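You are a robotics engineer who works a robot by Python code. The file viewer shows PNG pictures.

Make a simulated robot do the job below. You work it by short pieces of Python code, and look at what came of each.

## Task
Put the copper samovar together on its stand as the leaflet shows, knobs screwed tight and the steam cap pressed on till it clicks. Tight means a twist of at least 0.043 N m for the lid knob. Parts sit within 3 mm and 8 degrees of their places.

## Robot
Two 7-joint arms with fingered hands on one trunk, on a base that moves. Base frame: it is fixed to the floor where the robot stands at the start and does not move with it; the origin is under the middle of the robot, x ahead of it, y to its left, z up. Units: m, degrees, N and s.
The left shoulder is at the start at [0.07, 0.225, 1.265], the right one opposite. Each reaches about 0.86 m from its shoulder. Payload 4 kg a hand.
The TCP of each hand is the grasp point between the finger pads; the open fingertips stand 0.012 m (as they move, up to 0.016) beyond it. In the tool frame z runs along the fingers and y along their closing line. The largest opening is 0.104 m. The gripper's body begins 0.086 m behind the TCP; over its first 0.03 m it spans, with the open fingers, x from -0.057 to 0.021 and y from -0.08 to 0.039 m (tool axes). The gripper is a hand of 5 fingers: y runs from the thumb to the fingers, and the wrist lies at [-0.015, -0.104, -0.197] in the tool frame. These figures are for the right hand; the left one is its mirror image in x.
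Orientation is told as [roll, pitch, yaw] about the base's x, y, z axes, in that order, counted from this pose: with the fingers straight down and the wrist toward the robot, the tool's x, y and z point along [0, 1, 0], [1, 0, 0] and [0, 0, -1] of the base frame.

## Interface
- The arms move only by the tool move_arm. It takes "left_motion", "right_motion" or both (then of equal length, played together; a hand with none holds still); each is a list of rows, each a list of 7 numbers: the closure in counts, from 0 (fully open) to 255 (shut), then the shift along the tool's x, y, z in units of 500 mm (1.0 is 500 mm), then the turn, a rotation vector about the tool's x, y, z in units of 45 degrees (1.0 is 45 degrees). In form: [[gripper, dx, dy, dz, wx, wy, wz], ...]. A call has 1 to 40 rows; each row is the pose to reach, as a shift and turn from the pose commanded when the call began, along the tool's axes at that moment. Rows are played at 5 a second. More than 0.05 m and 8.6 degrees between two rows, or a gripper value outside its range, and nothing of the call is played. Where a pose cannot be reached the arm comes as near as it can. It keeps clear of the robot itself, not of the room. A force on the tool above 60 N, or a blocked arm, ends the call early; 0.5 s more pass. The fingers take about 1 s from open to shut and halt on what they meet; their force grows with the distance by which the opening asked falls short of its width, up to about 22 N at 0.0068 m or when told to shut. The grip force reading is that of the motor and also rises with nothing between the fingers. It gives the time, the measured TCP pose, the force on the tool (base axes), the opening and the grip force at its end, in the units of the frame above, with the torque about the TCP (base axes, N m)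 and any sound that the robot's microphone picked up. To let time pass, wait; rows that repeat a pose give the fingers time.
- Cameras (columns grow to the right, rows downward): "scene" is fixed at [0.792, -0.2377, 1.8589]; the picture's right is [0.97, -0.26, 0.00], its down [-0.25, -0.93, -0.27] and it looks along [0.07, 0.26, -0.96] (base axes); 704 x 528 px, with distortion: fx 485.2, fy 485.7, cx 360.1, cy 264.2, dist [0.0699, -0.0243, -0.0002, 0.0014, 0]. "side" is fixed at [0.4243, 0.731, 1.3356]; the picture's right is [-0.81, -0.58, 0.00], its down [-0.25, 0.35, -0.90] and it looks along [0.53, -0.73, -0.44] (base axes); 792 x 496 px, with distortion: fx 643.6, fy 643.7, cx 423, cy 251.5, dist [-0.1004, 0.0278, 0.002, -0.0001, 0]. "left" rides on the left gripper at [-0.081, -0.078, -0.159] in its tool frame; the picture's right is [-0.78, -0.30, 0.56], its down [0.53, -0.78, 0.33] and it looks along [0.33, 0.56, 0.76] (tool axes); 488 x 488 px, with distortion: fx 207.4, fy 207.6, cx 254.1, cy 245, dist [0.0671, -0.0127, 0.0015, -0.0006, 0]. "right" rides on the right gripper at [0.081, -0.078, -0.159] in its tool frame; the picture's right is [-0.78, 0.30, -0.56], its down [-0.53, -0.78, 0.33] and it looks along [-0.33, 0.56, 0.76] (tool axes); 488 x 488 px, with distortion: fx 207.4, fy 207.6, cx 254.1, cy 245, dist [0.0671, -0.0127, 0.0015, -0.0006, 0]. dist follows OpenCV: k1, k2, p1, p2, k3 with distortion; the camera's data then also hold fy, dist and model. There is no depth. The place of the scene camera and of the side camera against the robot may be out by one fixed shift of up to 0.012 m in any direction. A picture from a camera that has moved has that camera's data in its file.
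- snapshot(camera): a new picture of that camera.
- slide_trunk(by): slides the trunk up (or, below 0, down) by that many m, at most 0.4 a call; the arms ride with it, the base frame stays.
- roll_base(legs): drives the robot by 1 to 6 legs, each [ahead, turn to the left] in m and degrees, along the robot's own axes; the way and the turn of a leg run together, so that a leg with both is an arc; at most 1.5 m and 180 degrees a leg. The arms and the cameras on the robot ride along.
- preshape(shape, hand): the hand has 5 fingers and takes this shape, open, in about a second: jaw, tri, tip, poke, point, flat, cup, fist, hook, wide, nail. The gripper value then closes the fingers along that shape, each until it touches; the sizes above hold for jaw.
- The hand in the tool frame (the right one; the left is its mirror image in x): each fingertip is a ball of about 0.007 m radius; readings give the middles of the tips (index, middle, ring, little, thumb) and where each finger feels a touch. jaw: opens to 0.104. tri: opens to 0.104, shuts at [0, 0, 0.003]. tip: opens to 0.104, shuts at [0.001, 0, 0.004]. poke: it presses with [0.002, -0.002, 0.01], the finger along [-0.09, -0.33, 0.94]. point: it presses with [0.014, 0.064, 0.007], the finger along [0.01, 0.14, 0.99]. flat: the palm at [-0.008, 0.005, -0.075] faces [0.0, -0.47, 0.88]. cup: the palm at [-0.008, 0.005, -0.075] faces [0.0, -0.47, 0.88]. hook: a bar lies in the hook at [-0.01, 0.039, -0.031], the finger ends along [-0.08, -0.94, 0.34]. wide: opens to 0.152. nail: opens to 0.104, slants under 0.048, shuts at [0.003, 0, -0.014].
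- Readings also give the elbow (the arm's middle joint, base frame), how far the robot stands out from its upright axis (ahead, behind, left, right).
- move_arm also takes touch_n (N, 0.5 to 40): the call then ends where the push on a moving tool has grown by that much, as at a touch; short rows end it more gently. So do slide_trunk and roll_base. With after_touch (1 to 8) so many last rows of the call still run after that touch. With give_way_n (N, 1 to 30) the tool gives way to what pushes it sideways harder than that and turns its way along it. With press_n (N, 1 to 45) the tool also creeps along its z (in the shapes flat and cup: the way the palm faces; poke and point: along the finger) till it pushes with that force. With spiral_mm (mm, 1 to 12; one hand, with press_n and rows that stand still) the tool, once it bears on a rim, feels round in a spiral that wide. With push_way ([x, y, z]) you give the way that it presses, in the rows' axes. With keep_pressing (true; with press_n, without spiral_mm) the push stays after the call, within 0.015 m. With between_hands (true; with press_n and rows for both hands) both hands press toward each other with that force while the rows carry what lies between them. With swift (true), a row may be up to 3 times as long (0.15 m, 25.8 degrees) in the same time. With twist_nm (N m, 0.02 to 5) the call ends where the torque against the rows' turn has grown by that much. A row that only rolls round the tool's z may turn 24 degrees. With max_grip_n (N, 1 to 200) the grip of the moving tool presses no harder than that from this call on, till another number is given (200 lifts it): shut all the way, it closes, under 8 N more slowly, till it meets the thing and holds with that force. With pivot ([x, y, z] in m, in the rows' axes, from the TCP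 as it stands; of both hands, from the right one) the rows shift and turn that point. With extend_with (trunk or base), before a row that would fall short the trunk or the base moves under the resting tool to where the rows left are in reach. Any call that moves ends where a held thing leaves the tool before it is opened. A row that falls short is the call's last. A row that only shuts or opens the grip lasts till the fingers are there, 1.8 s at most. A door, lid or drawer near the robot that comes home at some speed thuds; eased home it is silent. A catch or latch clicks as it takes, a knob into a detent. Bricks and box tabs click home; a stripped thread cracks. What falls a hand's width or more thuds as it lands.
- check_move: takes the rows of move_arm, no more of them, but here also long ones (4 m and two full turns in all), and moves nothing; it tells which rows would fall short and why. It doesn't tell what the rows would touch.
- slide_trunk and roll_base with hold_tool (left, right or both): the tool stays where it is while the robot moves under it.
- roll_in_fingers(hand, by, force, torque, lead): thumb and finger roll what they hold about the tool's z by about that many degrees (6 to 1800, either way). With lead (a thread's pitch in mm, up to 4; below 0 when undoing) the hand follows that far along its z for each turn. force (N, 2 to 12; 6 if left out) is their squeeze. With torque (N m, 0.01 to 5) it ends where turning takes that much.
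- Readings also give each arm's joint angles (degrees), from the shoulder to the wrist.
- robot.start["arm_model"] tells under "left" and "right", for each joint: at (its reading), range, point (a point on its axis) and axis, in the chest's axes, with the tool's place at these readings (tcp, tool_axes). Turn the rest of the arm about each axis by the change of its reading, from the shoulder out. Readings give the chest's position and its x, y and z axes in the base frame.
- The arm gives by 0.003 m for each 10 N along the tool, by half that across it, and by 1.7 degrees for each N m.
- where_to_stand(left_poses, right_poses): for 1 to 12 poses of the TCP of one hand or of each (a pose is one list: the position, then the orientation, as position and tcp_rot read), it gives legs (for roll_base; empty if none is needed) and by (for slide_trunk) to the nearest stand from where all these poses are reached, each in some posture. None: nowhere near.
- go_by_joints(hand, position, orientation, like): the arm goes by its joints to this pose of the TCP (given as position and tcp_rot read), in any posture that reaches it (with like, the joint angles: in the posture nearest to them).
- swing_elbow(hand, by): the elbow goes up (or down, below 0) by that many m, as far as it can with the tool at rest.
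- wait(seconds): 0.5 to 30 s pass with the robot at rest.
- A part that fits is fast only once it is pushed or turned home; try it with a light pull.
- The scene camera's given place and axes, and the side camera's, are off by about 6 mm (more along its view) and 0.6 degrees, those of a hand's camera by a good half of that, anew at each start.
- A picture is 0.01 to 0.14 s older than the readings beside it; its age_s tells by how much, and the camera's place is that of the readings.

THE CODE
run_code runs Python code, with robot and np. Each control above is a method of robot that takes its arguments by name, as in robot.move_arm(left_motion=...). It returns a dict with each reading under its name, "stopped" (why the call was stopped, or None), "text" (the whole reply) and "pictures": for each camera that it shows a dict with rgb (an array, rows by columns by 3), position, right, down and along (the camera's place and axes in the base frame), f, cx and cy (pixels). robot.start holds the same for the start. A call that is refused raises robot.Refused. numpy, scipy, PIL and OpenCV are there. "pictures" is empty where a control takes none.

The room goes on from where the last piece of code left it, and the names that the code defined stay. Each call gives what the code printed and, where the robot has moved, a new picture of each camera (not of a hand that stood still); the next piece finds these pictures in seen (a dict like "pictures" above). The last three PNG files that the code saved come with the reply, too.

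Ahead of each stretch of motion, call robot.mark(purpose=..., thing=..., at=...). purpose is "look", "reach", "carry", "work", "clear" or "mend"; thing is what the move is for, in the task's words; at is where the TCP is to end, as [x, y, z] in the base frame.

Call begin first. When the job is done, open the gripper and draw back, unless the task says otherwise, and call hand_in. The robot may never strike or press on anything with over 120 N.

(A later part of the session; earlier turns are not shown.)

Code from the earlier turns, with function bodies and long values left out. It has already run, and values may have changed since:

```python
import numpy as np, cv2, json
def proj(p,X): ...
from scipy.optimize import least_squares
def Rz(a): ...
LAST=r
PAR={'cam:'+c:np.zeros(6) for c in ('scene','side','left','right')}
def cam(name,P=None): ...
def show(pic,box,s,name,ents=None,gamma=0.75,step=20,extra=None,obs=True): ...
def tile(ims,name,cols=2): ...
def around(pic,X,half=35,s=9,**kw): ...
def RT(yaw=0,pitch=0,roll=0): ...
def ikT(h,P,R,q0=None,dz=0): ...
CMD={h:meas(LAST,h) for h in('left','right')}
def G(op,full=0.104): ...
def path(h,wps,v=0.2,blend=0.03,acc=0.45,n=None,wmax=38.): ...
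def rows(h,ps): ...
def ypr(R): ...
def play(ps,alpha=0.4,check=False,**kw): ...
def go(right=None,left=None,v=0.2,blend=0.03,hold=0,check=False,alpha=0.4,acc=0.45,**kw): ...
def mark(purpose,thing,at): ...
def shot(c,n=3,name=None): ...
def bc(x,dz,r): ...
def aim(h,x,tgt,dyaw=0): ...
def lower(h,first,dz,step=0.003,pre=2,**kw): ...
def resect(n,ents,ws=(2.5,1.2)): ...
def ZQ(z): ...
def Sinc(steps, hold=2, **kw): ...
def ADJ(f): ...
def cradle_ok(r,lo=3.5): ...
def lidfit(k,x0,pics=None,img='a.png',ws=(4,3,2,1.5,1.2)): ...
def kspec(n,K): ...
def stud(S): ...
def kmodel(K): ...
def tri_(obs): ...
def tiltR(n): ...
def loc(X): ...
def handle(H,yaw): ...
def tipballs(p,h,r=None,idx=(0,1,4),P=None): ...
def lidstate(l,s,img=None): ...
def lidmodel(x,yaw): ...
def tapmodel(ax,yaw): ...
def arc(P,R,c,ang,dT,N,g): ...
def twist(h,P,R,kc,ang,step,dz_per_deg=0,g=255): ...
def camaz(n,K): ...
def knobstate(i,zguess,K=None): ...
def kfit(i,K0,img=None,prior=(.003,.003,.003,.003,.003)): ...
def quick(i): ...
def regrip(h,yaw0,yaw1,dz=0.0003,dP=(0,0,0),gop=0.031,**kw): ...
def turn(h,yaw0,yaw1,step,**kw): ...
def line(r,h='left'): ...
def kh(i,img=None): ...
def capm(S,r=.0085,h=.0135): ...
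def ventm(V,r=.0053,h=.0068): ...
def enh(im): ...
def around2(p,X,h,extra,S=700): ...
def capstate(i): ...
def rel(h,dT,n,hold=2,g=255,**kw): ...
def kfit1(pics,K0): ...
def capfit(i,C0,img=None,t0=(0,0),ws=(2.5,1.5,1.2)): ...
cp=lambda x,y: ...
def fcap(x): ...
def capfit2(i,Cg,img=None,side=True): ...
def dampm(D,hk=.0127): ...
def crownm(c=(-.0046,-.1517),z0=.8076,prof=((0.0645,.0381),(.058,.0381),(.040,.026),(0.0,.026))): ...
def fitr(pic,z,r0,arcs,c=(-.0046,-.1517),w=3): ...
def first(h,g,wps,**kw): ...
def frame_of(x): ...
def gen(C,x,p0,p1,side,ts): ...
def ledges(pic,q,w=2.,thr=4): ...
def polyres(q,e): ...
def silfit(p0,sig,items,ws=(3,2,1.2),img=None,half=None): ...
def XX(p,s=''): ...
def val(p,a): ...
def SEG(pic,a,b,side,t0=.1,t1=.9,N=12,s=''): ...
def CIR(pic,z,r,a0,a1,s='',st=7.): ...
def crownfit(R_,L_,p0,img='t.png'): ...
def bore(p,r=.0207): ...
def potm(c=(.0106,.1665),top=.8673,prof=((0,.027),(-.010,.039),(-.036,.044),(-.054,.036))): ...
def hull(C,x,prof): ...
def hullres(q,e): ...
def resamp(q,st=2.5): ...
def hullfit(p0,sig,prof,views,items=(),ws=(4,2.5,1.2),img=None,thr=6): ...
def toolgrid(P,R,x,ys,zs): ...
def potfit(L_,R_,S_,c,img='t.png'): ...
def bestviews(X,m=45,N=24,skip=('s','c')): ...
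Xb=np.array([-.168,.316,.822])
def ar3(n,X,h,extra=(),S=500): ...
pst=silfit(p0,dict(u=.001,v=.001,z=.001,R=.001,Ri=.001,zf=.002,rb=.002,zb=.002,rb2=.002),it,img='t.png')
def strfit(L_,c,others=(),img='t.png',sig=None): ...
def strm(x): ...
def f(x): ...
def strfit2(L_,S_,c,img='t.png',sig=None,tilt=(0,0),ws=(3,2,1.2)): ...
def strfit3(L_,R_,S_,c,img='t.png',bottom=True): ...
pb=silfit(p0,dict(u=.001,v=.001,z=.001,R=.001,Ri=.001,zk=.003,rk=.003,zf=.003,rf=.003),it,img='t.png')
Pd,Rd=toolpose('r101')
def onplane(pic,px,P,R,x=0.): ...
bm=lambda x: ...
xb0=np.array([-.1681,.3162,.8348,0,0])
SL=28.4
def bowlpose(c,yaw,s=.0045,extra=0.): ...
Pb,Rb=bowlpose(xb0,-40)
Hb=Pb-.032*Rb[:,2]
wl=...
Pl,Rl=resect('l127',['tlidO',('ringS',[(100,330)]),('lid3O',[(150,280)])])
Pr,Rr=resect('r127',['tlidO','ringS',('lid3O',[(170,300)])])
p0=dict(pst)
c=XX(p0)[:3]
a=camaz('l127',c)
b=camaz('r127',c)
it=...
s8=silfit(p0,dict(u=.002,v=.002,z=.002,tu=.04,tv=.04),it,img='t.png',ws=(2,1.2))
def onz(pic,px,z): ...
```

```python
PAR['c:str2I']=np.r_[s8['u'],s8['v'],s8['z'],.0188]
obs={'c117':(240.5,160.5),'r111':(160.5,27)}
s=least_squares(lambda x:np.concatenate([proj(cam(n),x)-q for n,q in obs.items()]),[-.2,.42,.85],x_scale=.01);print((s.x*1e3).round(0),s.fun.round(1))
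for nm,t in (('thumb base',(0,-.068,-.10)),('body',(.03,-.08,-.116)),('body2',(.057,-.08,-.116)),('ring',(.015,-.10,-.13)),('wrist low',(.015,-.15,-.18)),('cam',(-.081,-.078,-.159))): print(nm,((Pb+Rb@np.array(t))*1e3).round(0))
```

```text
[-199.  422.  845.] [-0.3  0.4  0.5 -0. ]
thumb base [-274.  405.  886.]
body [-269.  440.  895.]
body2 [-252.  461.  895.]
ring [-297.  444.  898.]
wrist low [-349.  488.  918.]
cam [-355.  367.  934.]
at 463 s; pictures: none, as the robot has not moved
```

```python
CMD['left']=(Pl,Rl)
mark('reach','drip bowl',Hb)
wl[0]=(Pl+[-.003,.008,.018],Rl,G(.076))
r=go(left=wl,v=.2,blend=.018,alpha=0.)
shot('left',3,'l128');shot('side',3,'s128');shot('scene',3,'c128')
Pl,Rl=resect('l128',[('bowlO',[(170,400)]),'ringS',('ringB',[(100,200)])])
p0=dict(u=-.079,v=-.2225,z=.8174,R=.0262,zk=.0176,rk=.0065,z0=.0065,r0=.0045)
it=[]
for n in ('r105','r16','r3','r7','r98'):
    a=camaz(n,XX(p0));it+=[CIR(n,0,'R',a-75,a+75),CIR(n,'zk','rk',0,355,st=20),CIR(n,'z0','r0',a-60,a+60,st=20)]
    if n in('r105','r7'): it+=[CIR(n,0,'R',a+100,a+260)]
    if n in('r16','r3'): it+=[SEG(n,('zk','rk'),('z0','r0'),sd,.2,.9,N=5) for sd in(1,-1)]
ptl=silfit(p0,dict(u=.001,v=.001,z=.001,R=.001,zk=.002,rk=.002,z0=.003,r0=.002),it,img='t.png')
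```

```text
left miss mm [ 0.9  1.  -1.6] deg [0. 0. 0.]
t 466.4 stopped: None
   left joints allow a turn about the tool's z of: [240.0, -80.0]
left P [-202.9  347.1  857.4] ypr [-40.  -28.4  -0. ] F [0.6 0.1 0.1] M [-0.    0.01 -0.01] open 0.0226 grip 0.0 tri q [61.4, 85.5, -123.5, 112.3, 64.0, 29.2, -8.0]
l128 tool [-203.5  346.4  856.2] [-40.1  -28.32   0.04] corr [-0.6  0.  -1. ]
{'u': '-79.0+-0.1', 'v': '-222.5+-0.1', 'z': '817.4+-0.1', 'R': '26.2+-0.1', 'zk': '19.5+-0.2', 'rk': '6.8+-0.1', 'z0': '6.2+-0.4', 'r0': '4.9+-0.2'}
[('r105', 21, 0.16), ('r105', 16, -0.06), ('r105', 6, -0.05), ('r105', 22, -0.12), ('r16', 16, -0.05), ('r16', 16, -0.19), ('r16', 6, 0.03), ('r16', 5, -0.08), ('r16', 5, 0.13), ('r3', 21, -0.05), ('r3', 17, -0.07), ('r3', 5, -0.11), ('r3', 5, -0.03), ('r3', 4, 0.02), ('r7', 21, 0.04), ('r7', 16, 0.27), ('r7', 5, -0.05), ('r7', 22, 0.03), ('r98', 5, -0.47), ('r98', 9, 0.07), ('r98', 1, 0.32)]
at 466 s; pictures: scene, left, side
```

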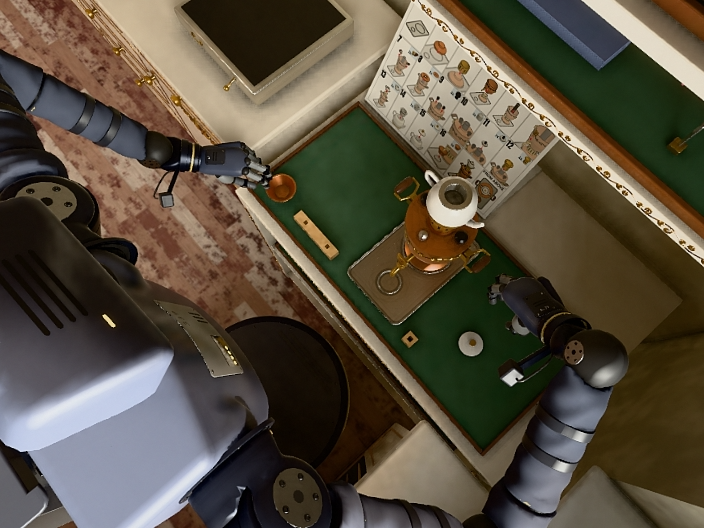

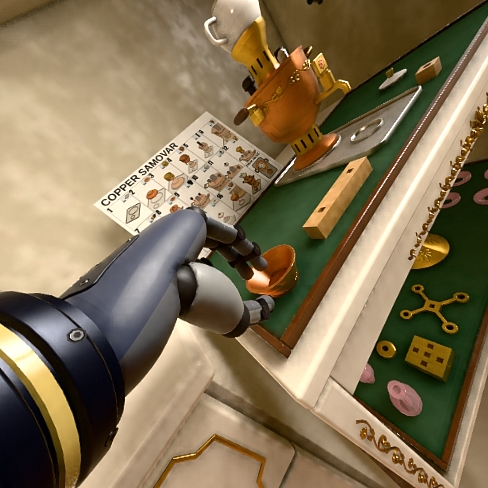

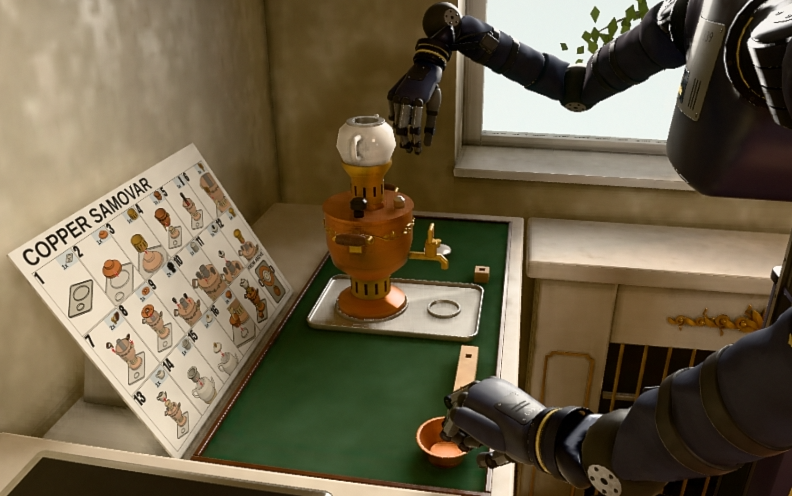

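```python
CMD['left']=(Pl,Rl);CMD['right']=(Pr,Rr)
Rt=RT(30,0,0);Pt=np.array([-.079,-.2225,.8363])-Rt@[0,.001,0]
mark('reach','teapot lid',Pt)
r=go(right=[(Pt+[.004,.002,.06],Rt,G(.032)),(Pt+[0,0,.011],Rt,G(.030))],v=.17,blend=.02,alpha=0.)
shot('right',3,'r129')
Pr,Rr=resect('r129',[('tlidO',[(100,260)]),'ringS',('ringB',[(170,270)])])
print(LAST['right_fingertips'])
def tlm(x): return [bc(x,0,.0262),bc(x,.0195,.0068),bc(x,.0062,.0049)]
xt=np.array([-.079,-.2225,.8174,0,0])
tile([around('r129',xt[:3]+[0,0,.01],45,8,extra=tlm(xt)+tipballs('r129','right',P=(Pr,Rr))),around2('l128',xt[:3],22,[])],'t.png',2)
```

```text
right miss mm [-1.4 -1.   1.6] deg [-0.09 -0.05  0.  ]
t 468.6 stopped: None
   right joints allow a turn about the tool's z of: [130.0, -180.0]
right P [ -81.3 -224.   848.9] ypr [30.   0.  -0.1] F [ 0.  -0.1 -0.6] M [-0.02 -0.01  0.01] open 0.0295 grip 0.1 tri q [5.8, 47.4, -20.5, 108.3, 47.8, -56.4, -2.6]
r129 tool [ -79.7 -224.2  848. ] [30.13  0.06 -0.22] corr [ 0.8 -0.2 -0.8]
[[0.0085, 0.0215, 0.0039], [-0.0082, 0.0208, 0.0048], [-0.0247, -0.0067, -0.0548], [-0.0356, -0.0084, -0.0616], [-0.0004, -0.0233, 0.0033]]
at 469 s; pictures: scene, right, side, t.png
```

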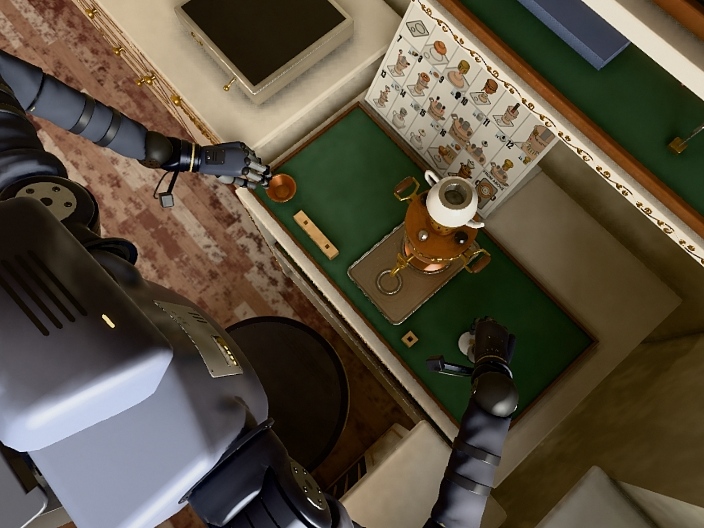

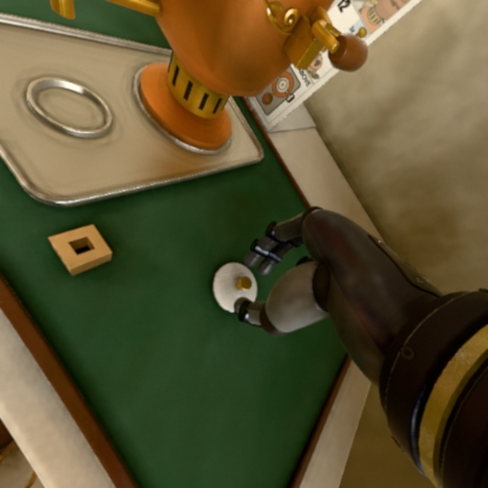

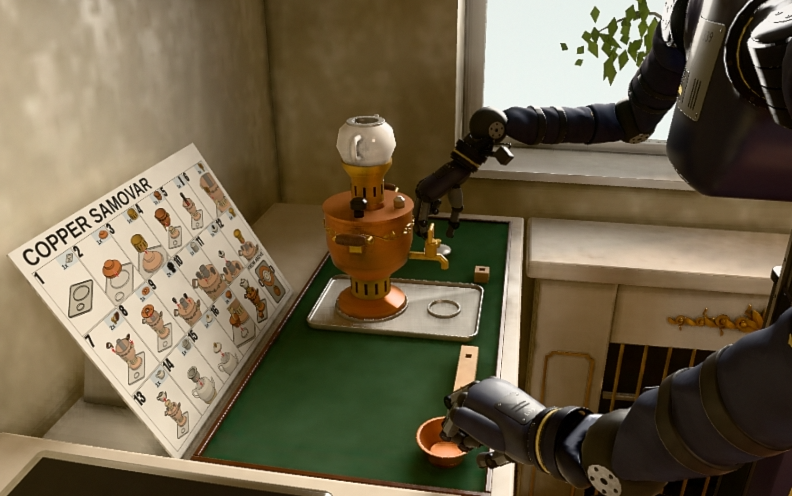

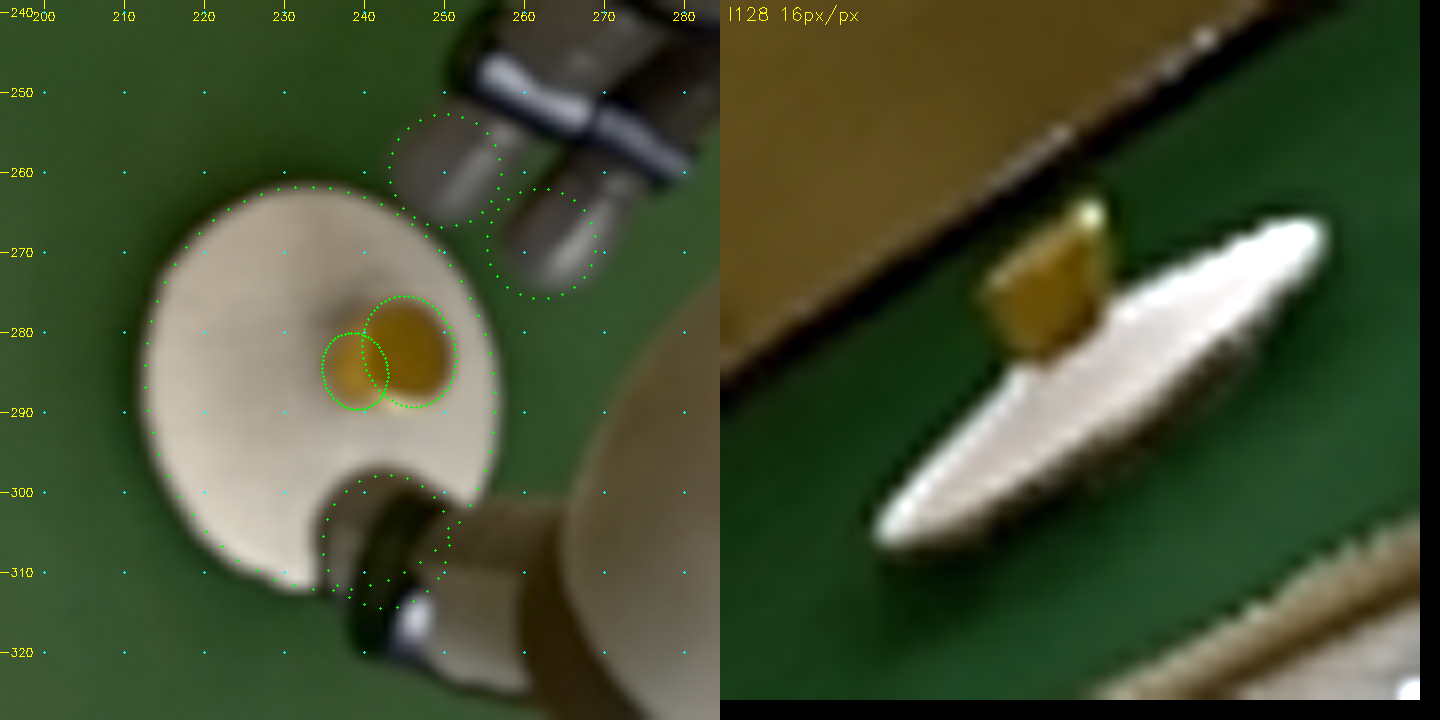

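```python
CMD['right']=(Pr,Rr)
Pt2=Pt+[0,0,.0003]
ps=path('right',[(Pt2+[0,0,.004],Rt,G(.026)),(Pt2,Rt,G(.022))],v=.05,blend=.003)+[(Pt2,Rt,G(.020)),(Pt2,Rt,255)]
r=play({'right':ps},0.,max_grip_n=5)
print(r['right_fingertips'],r.get('right_touch'))
shot('right',3,'r130');shot('left',3,'l130')
Pr,Rr=resect('r130',['ringS',('ringB',[(170,270)])])
def tlfit(R_,c,extra=(),img='t.png',tilt=(0,0),sig=None,ws=(2.5,1.5,1.2)):
    p0=dict(ptl);p0.update(u=c[0],v=c[1],z=c[2],tu=tilt[0],tv=tilt[1],up=s8['u'],vp=s8['v'],zp=s8['z'],Ri=.0188,Rs=.0283,zq=-.0075,rq=.0175);a=camaz(R_,c)
    it=[CIR(R_,0,'R',a-110,a+35),CIR(R_,'zk','rk',a-180,a+60,st=20)]+list(extra)
    return silfit(p0,sig or dict(u=.002,v=.002,z=.002,tu=.05,tv=.05),it,img=img,ws=ws)
a2=camaz('l130',xt)
t1=tlfit('r130',xt[:3],[CIR('l130',0,'R',a2-90,a2+90)]);print(Rr.T@(XX(t1)[:3]-Pr)*1e3)
```

```text
right miss mm [1.1 0.5 0.3] deg [-0.14  0.04  0.  ]
t 471.1 stopped: None
   left_mean force: [-0.08, 0.13, 0.07]
   right_mean force: [-0.13, 0.07, 0.11]
   right_touch: [[0.0054, 0.0061, 0.0037], [-0.0056, 0.0061, 0.0032], -, -, [0.0015, -0.0045, 0.0032]]
   right joints allow a turn about the tool's z of: [130.0, -180.0]
right P [ -78.7 -222.5  836.9] ypr [30.   0.1 -0.1] F [-0.4 -0.3 -0.1] M [-0.02 -0.   -0.02] open 0.0028 grip 3.3 tri q [5.5, 46.6, -21.2, 106.9, 47.0, -55.1, -3.3]
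[[0.0091, 0.0098, 0.0043], [-0.0081, 0.0099, 0.0041], [-0.025, -0.007, -0.0598], [-0.0352, -0.0082, -0.065], [-0.0005, -0.0118, 0.0038]] [[0.0054, 0.0061, 0.0037], [-0.0056, 0.0061, 0.0032], None, None, [0.0015, -0.0045, 0.0032]]
r130 tool [ -79.9 -223.6  836.7] [30.11  0.06 -0.14] corr [ 0.8 -1.  -0.2]
{'u': '-78.6+-0.4', 'v': '-222.6+-0.2', 'z': '816.5+-0.5', 'tu': '-0.8+-1.3', 'tv': '0.9+-1.2'}
[('r130', 20, -0.01), ('r130', 9, 0.01), ('l130', 25, 0.04)]
[ 0.2808  1.5997 20.2237]
at 471 s; pictures: scene, right, side, t.png
```

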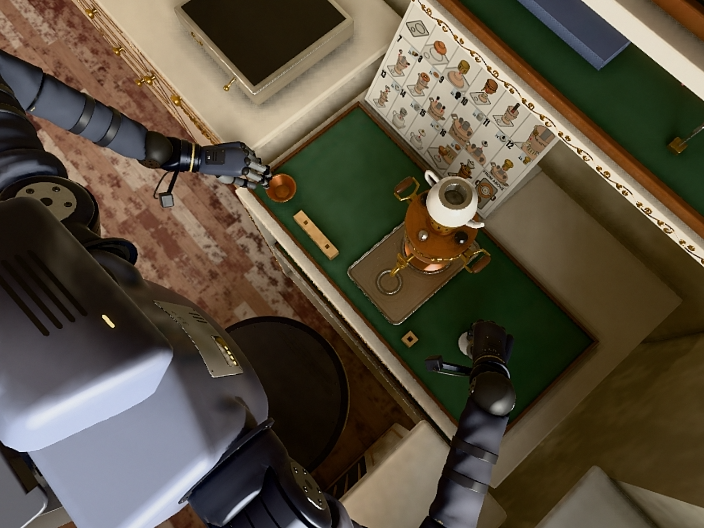

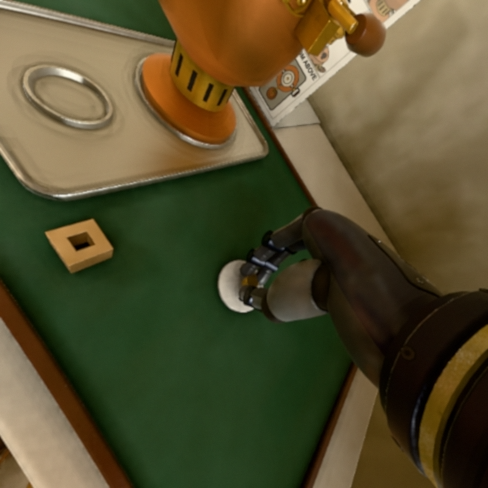

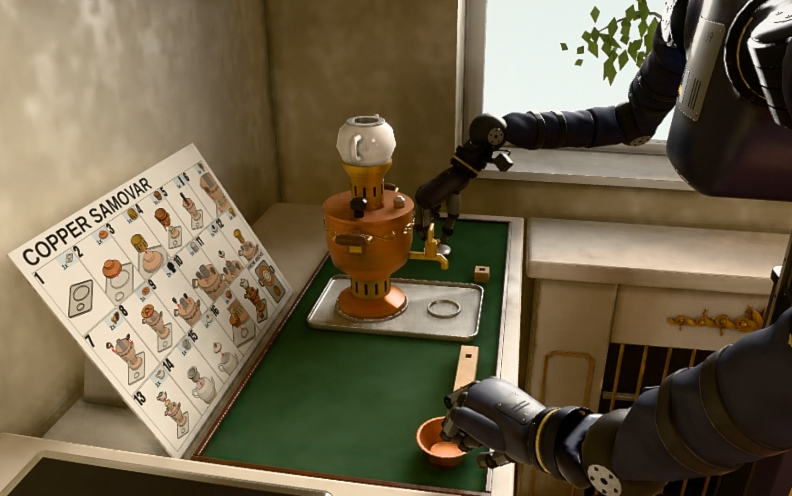

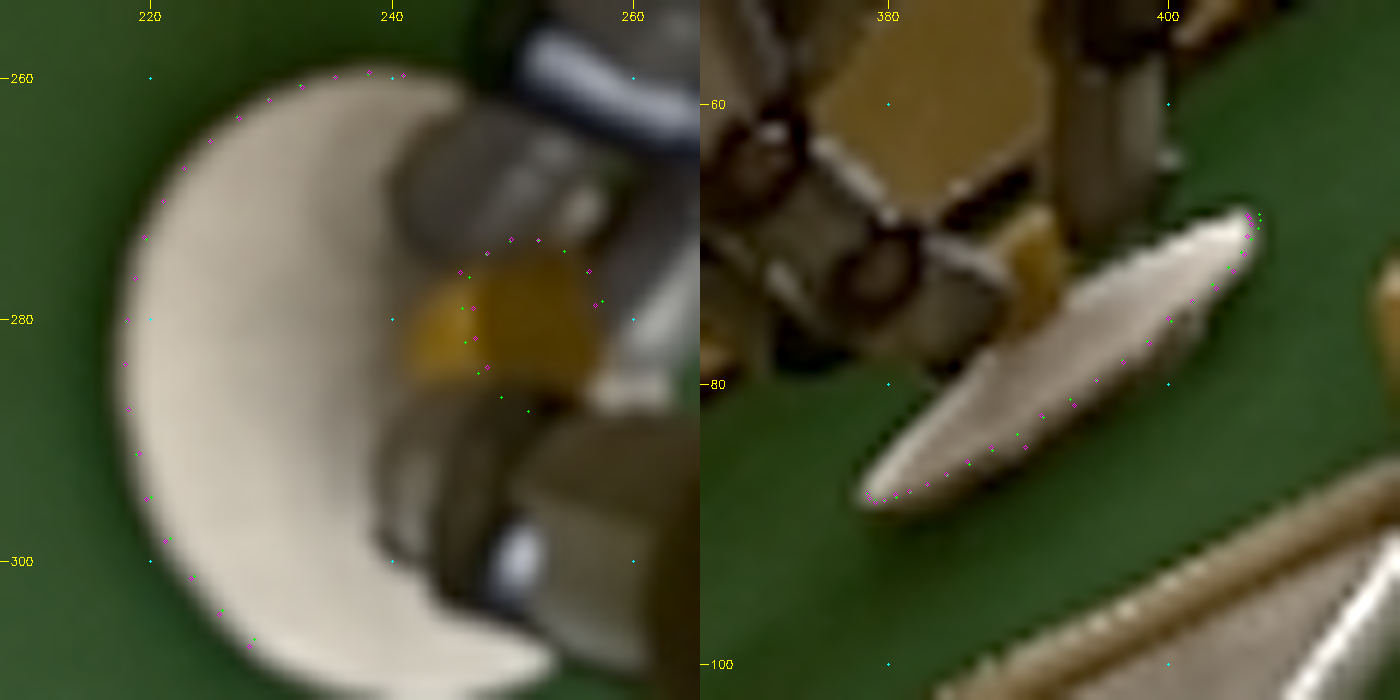

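```python
CMD['right']=(Pr,Rr)
TL=Rr.T@(XX(t1)[:3]-Pr)
Rh=Rr;Ph=np.array([s8['u'],s8['v'],1.1179+.0098+.008])-Rh@TL
mark('carry','teapot lid',Ph)
r=go(right=[(Pr+[0,0,.02],Rr)],v=.06,alpha=0.)
print(r['right_fingertips'],r.get('right_touch'))
shot('right',3,'r131');shot('left',3,'l131')
Pr,Rr=resect('r131',['ringS',('ringB',[(170,270)])])
t2=tlfit('r131',Pr+Rr@TL,[CIR('l131',0,'R',a2-90,a2+90)]);print(Rr.T@(XX(t2)[:3]-Pr)*1e3)
```

```text
right miss mm [0.  2.2 0.7] deg [ 0.01  0.05 -0.11]
t 472.1 stopped: None
   right_touch: [[0.0049, 0.006, 0.0023], [-0.0052, 0.0064, 0.0031], -, -, [0.0009, -0.0048, 0.0035]]
   right joints allow a turn about the tool's z of: [130.0, -190.0]
right P [ -79.8 -221.4  857.4] ypr [30.   0.1 -0.1] F [-0.3 -0.1 -0.1] M [ 0.01  0.03 -0.01] open 0.0027 grip 3.5 tri q [6.3, 47.8, -20.3, 109.6, 47.9, -57.7, -1.7]
[[0.0091, 0.0098, 0.0043], [-0.0081, 0.0099, 0.0041], [-0.025, -0.006, -0.061], [-0.0363, -0.0068, -0.0674], [-0.0005, -0.0118, 0.0038]] [[0.0049, 0.006, 0.0023], [-0.0052, 0.0064, 0.0031], None, None, [0.0009, -0.0048, 0.0035]]
r131 tool [ -79.5 -222.7  857. ] [30.18  0.05 -0.18] corr [ 0.3 -0.9 -0.1]
{'u': '-78.0+-0.4', 'v': '-221.8+-0.3', 'z': '835.5+-0.8', 'tu': '-0.4+-1.7', 'tv': '1.8+-1.5'}
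[('r131', 20, -0.13), ('r131', 8, 0.31), ('l131', 23, -0.04)]
[ 0.1266  1.7586 21.4996]
at 472 s; pictures: scene, right, side, t.png
```

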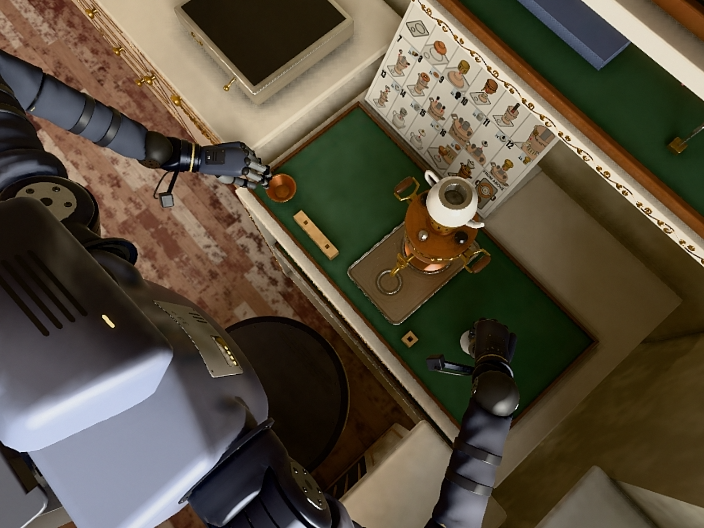

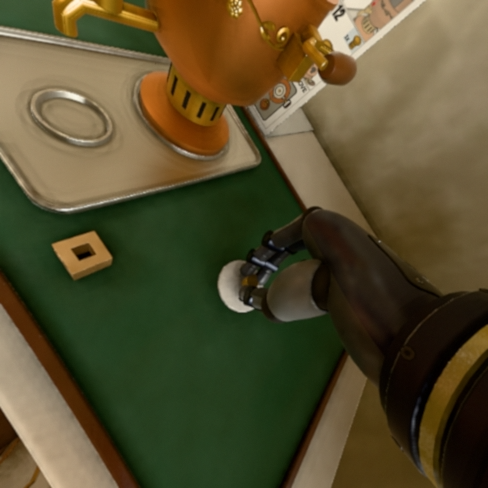

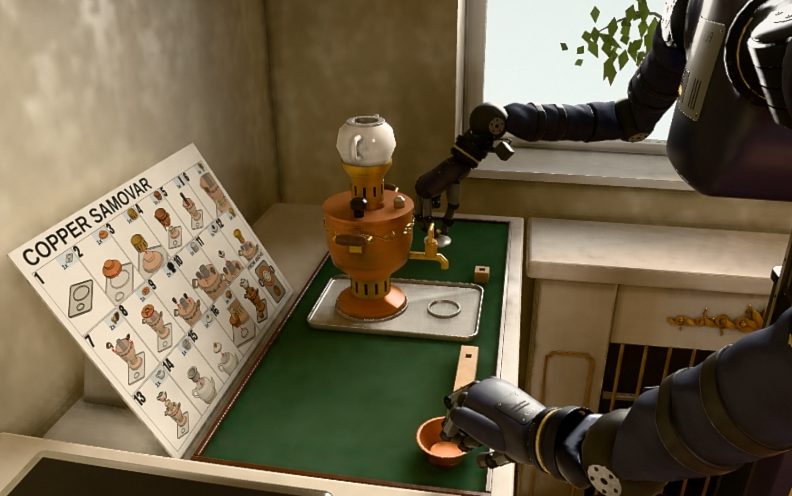

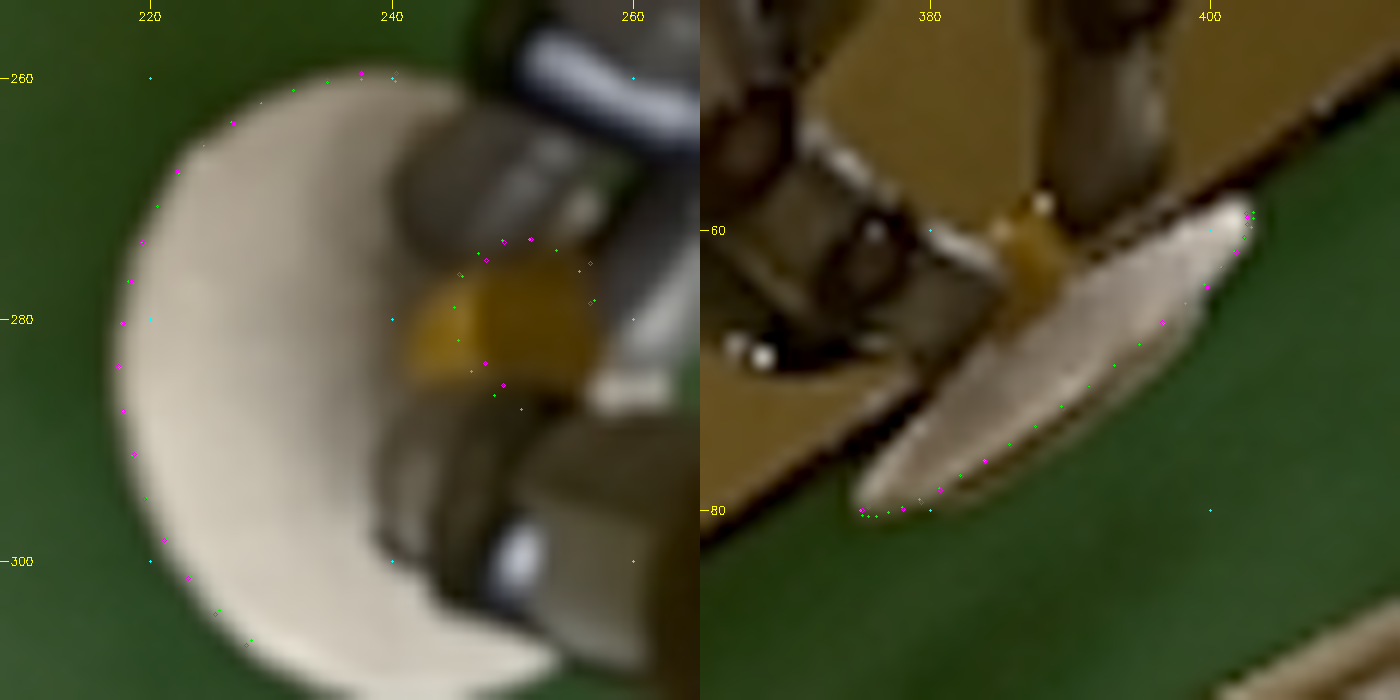

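```python
CMD['right']=(Pr,Rr)
TL=np.array([.0002,.0016,.0202])
Rh=Rr;Ph=np.array([s8['u'],s8['v'],1.1179+.0098+.008])-Rh@TL
wr=[(Pr+[0,0,.12],Rr),((-.045,-.16,1.14),Rr),((-.015,-.06,1.176),Rh),(Ph+[-.002,-.006,.015],Rh),(Ph,Rh)]
ps=path('right',wr,.16,.02,.3)
txt=robot.check_move(right_motion=rows('right',ps))['text'];print(txt)
if txt.startswith('every row'):
    r=play({'right':ps},0.)
    print(r['right_fingertips'],r.get('right_touch'))
    shot('right',3,'r132');shot('side',3,'s132')
    X=np.array([0,-.008,1.13])
    tile([around2('r132',X,45,[]),around2('s132',X,35,[])],'t.png',2)
```

```text
every row is in reach
right fingertips at the last pose, as now bent (base frame): [[1.029, 0.044, 1.153], [1.043, 0.034, 1.153], [1.048, 0.011, 1.218], [1.057, 0.004, 1.224], [1.025, 0.021, 1.153]]
right miss mm [-1.   0.6  1.2] deg [ 0.28 -0.13 -0.28]
t 476.1 stopped: None
   right_touch: [[0.0054, 0.0061, 0.0027], [-0.0053, 0.0064, 0.0031], -, -, [0.0002, -0.0045, 0.0027]]
   right joints allow a turn about the tool's z of: [160.0, -130.0]
right P [  -2.    -8.7 1157.1] ypr [29.9 -0.2  0. ] F [ 0.5 -0.3 -0.9] M [0.02 0.   0.01] open 0.0037 grip 3.8 tri q [66.1, 21.4, -42.2, 103.8, 50.9, -98.7, 27.4]
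[[0.0091, 0.0098, 0.0043], [-0.0092, 0.0097, 0.0053], [-0.025, -0.0046, -0.0619], [-0.0367, -0.0066, -0.0678], [0.0003, -0.0097, 0.0026]] [[0.0054, 0.0061, 0.0027], [-0.0053, 0.0064, 0.0031], None, None, [0.0002, -0.0045, 0.0027]]
at 476 s; pictures: scene, right, side, t.png
```

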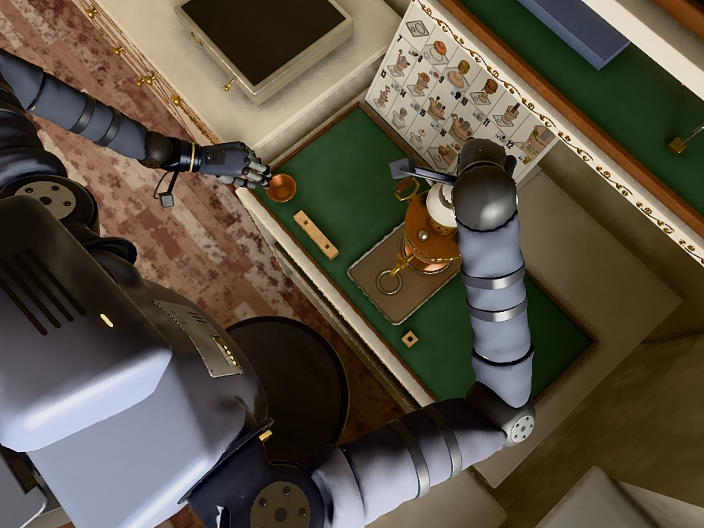

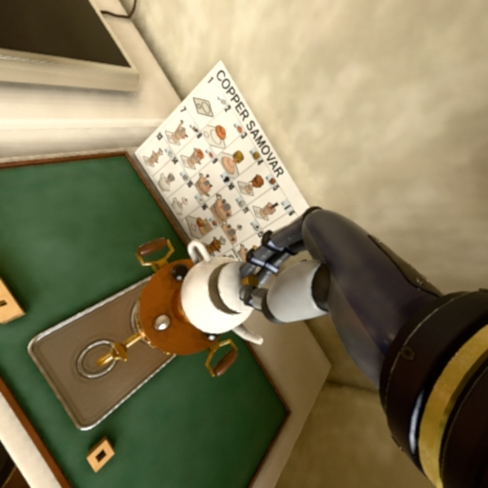

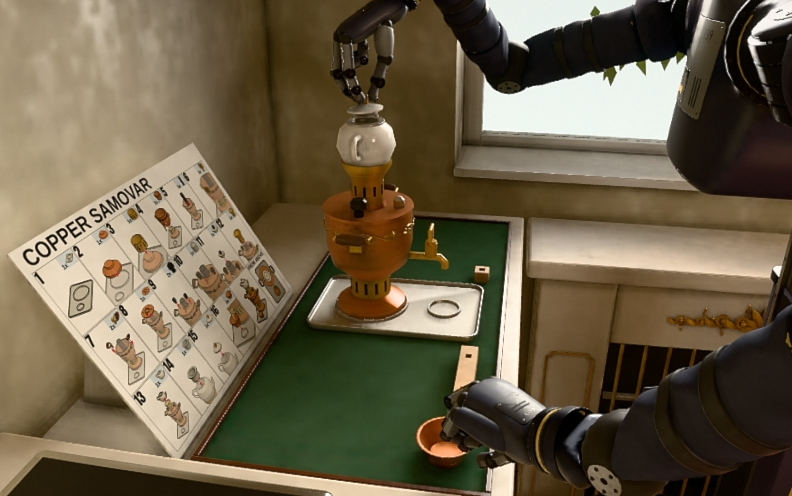

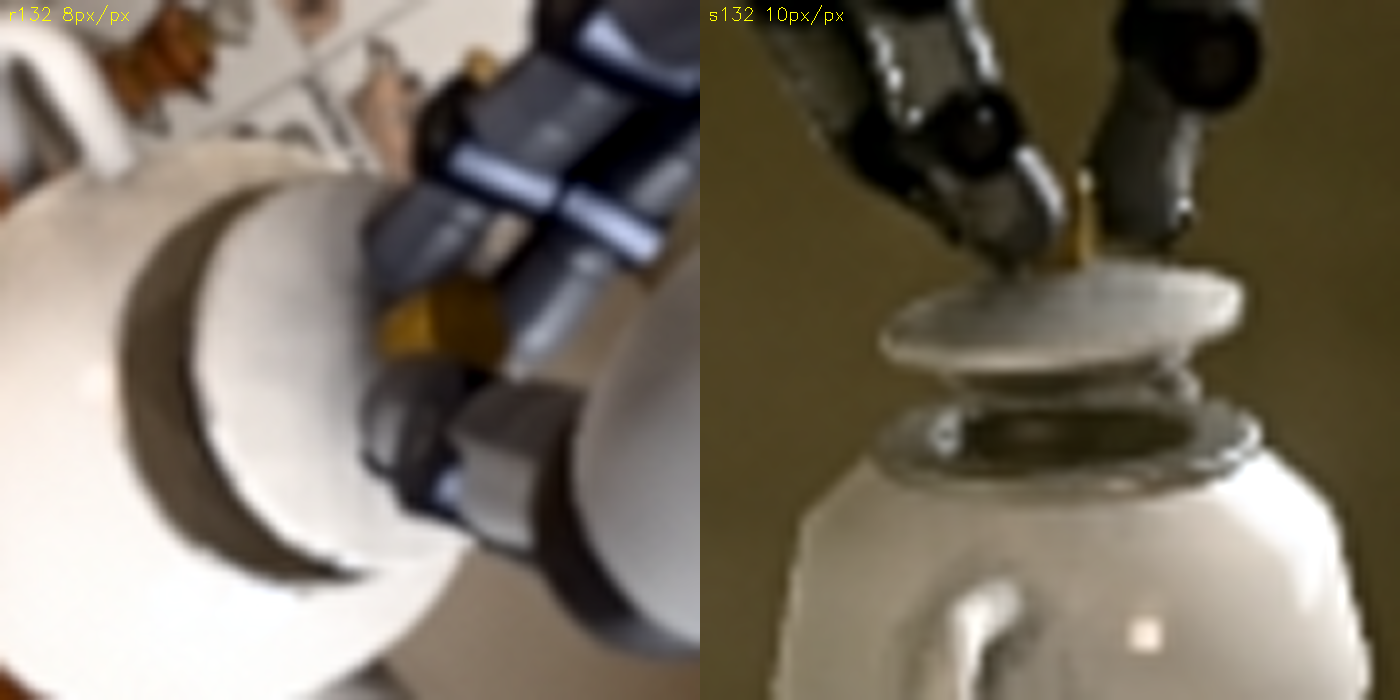

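```python
PAR['c:str2O']=np.r_[s8['u'],s8['v'],s8['z'],.0283]
Pr,Rr=resect('r132',[('ringS',[(90,270)]),('lid3O',[(90,230)]),('str2O',[(90,230)])])
c=Pr+Rr@TL;e=camaz('s132',c)
def lidx(S_,plug=True):
    o=[CIR(S_,0,'R',e-90,e+90),SEG(S_,(0.001,'R'),('z0','r0'),1,.1,.5,N=4) if False else CIR(S_,0,'Rs',e-90,e+90,s='p')]
    if plug: o+=[CIR(S_,'zq','rq',e-70,e+30)]
    return o
t3=tlfit('r132',c+[-.001,0,0],lidx('s132'),tilt=(.09,0),sig=dict(u=.003,v=.003,z=.003,tu=.1,tv=.1,up=.001,zp=.001,zq=.002,rq=.001),ws=(2.5,1.5,1.0));print(Rr.T@(XX(t3)[:3]-Pr)*1e3,'plug',(bc(XX(t3),-.009,0)[:3]*1e3).round(1))
```

```text
r132 tool [  -1.   -10.6 1156.5] [30.07 -0.32 -0.26] corr [ 0.3 -0.4 -0.1]
{'u': '-0.2+-0.4', 'v': '-9.2+-0.3', 'z': '1134.3+-0.4', 'tu': '5.1+-0.9', 'tv': '-0.2+-1.1', 'up': '0.1+-0.4', 'zp': '1115.8+-0.3', 'zq': '-2.0+-0.5', 'rq': '17.9+-1.5'}
[('r132', 20, -0.05), ('r132', 9, -0.35), ('s132', 25, 0.04), ('s132', 25, 0.03), ('s132', 14, 0.02)]
[ 0.9259  1.2751 22.1805] plug [  -1.    -9.2 1125.3]
at 476 s; pictures: t.png
```

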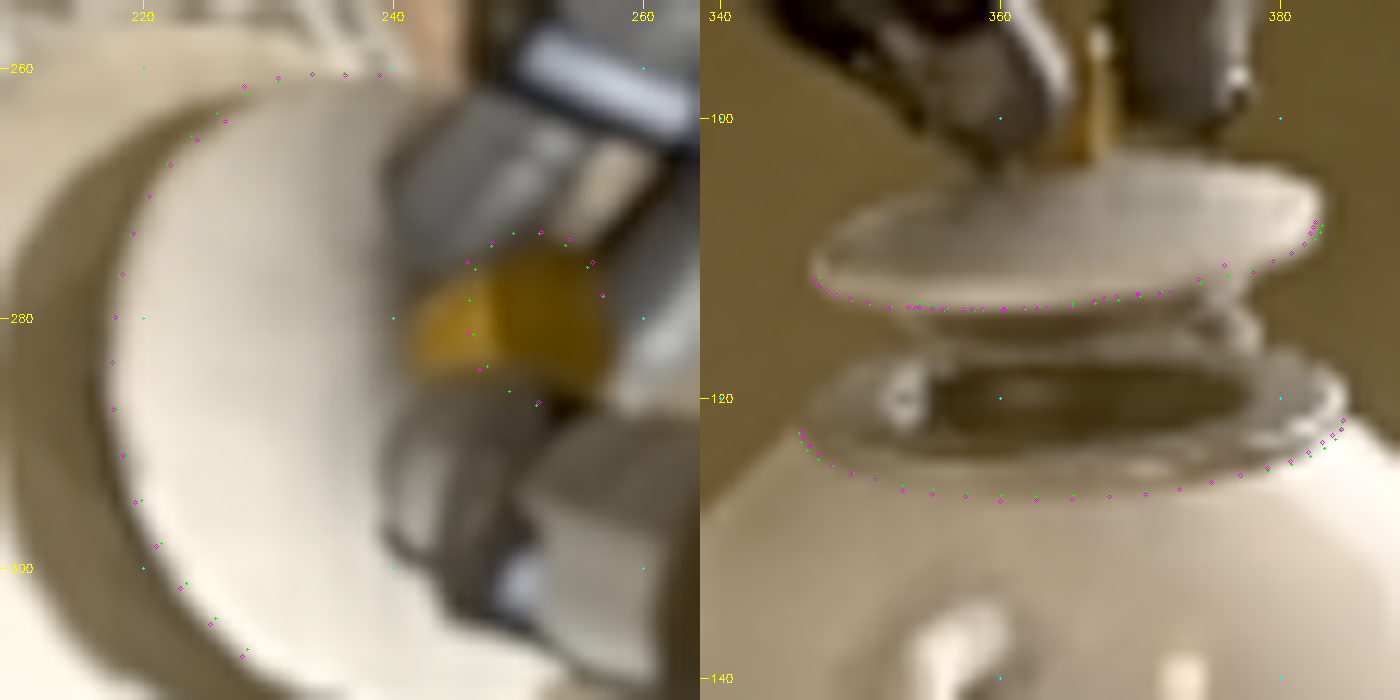

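```python
CMD['right']=(Pr,Rr)
xb=XX(t3);xb[:3]=bc(xb,-.005,0)[:3];xb[4]=0;xb[3]*=.9
P1,R1=aim('right',xb,(.0002,-.0085,xb[2]-.004))
print(P1*1e3,ypr(R1))
r=lower('right',(P1,R1),.0135,step=.0025,pre=3,touch_n=2.2,alpha=0.)
print(r.get('right_touch'))
shot('right',3,'r133');shot('side',3,'s133')
Pr,Rr=resect('r133',[('ringS',[(90,270)]),('lid3O',[(90,230)])])
X=np.array([0,-.008,1.125])
tile([around2('r133',X,45,[]),around2('s133',X,35,[])],'t2.png',2)
t4=tlfit('r133',[0.0002,-.0085,1.1185],[CIR('s133',0,'R',e-90,e+90)],sig=dict(u=.003,v=.003,z=.003,tu=.1,tv=.1),ws=(2,1.2));print(Rr.T@(XX(t4)[:3]-Pr)*1e3)
```

```text
[  -2.305    -9.9324 1152.3469] [30.161  -4.2449 -2.5372]
right miss mm [1.3 0.3 3.1] deg [-0.02  0.5  -0.14]
t 478.9 stopped: stopped in row 9 (right hand): the force on the tool changed by as much as was asked; the commanded pose now lies on the row's line, as far along as the tool got
   right_touch: [[0.0048, 0.0055, 0.0026], [-0.0048, 0.0055, 0.0029], -, -, [-0.0004, -0.004, 0.003]]
   right joints allow a turn about the tool's z of: [150.0, -180.0]
   stopped in row 9 (right hand): the force on the tool changed by as much as was asked; the commanded pose now lies on the row's line, as far along as the tool got
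right P [  -1.    -9.7 1141.9] ypr [30.  -3.8 -2.3] F [1.  0.3 1.6] M [-0.02 -0.01  0.02] open 0.003 grip 4.7 tri q [63.0, 23.0, -43.6, 107.9, 46.6, -95.3, 27.9]
[[0.0048, 0.0055, 0.0026], [-0.0048, 0.0055, 0.0029], None, None, [-0.0004, -0.004, 0.003]]
r133 tool [  -0.8  -10.2 1141.9] [30.11 -3.86 -2.35] corr [ 0.5 -0.2  0.1]
{'u': '-1.4+-0.0', 'v': '-7.7+-0.3', 'z': '1117.8+-0.5', 'tu': '1.4+-1.1', 'tv': '-1.9+-1.5'}
[('r133', 20, -0.01), ('r133', 8, 0.17), ('s133', 25, -0.14)]
[ 3.4632 -0.8802 24.0311]
at 479 s; pictures: scene, right, side, t2.png, t.png
```

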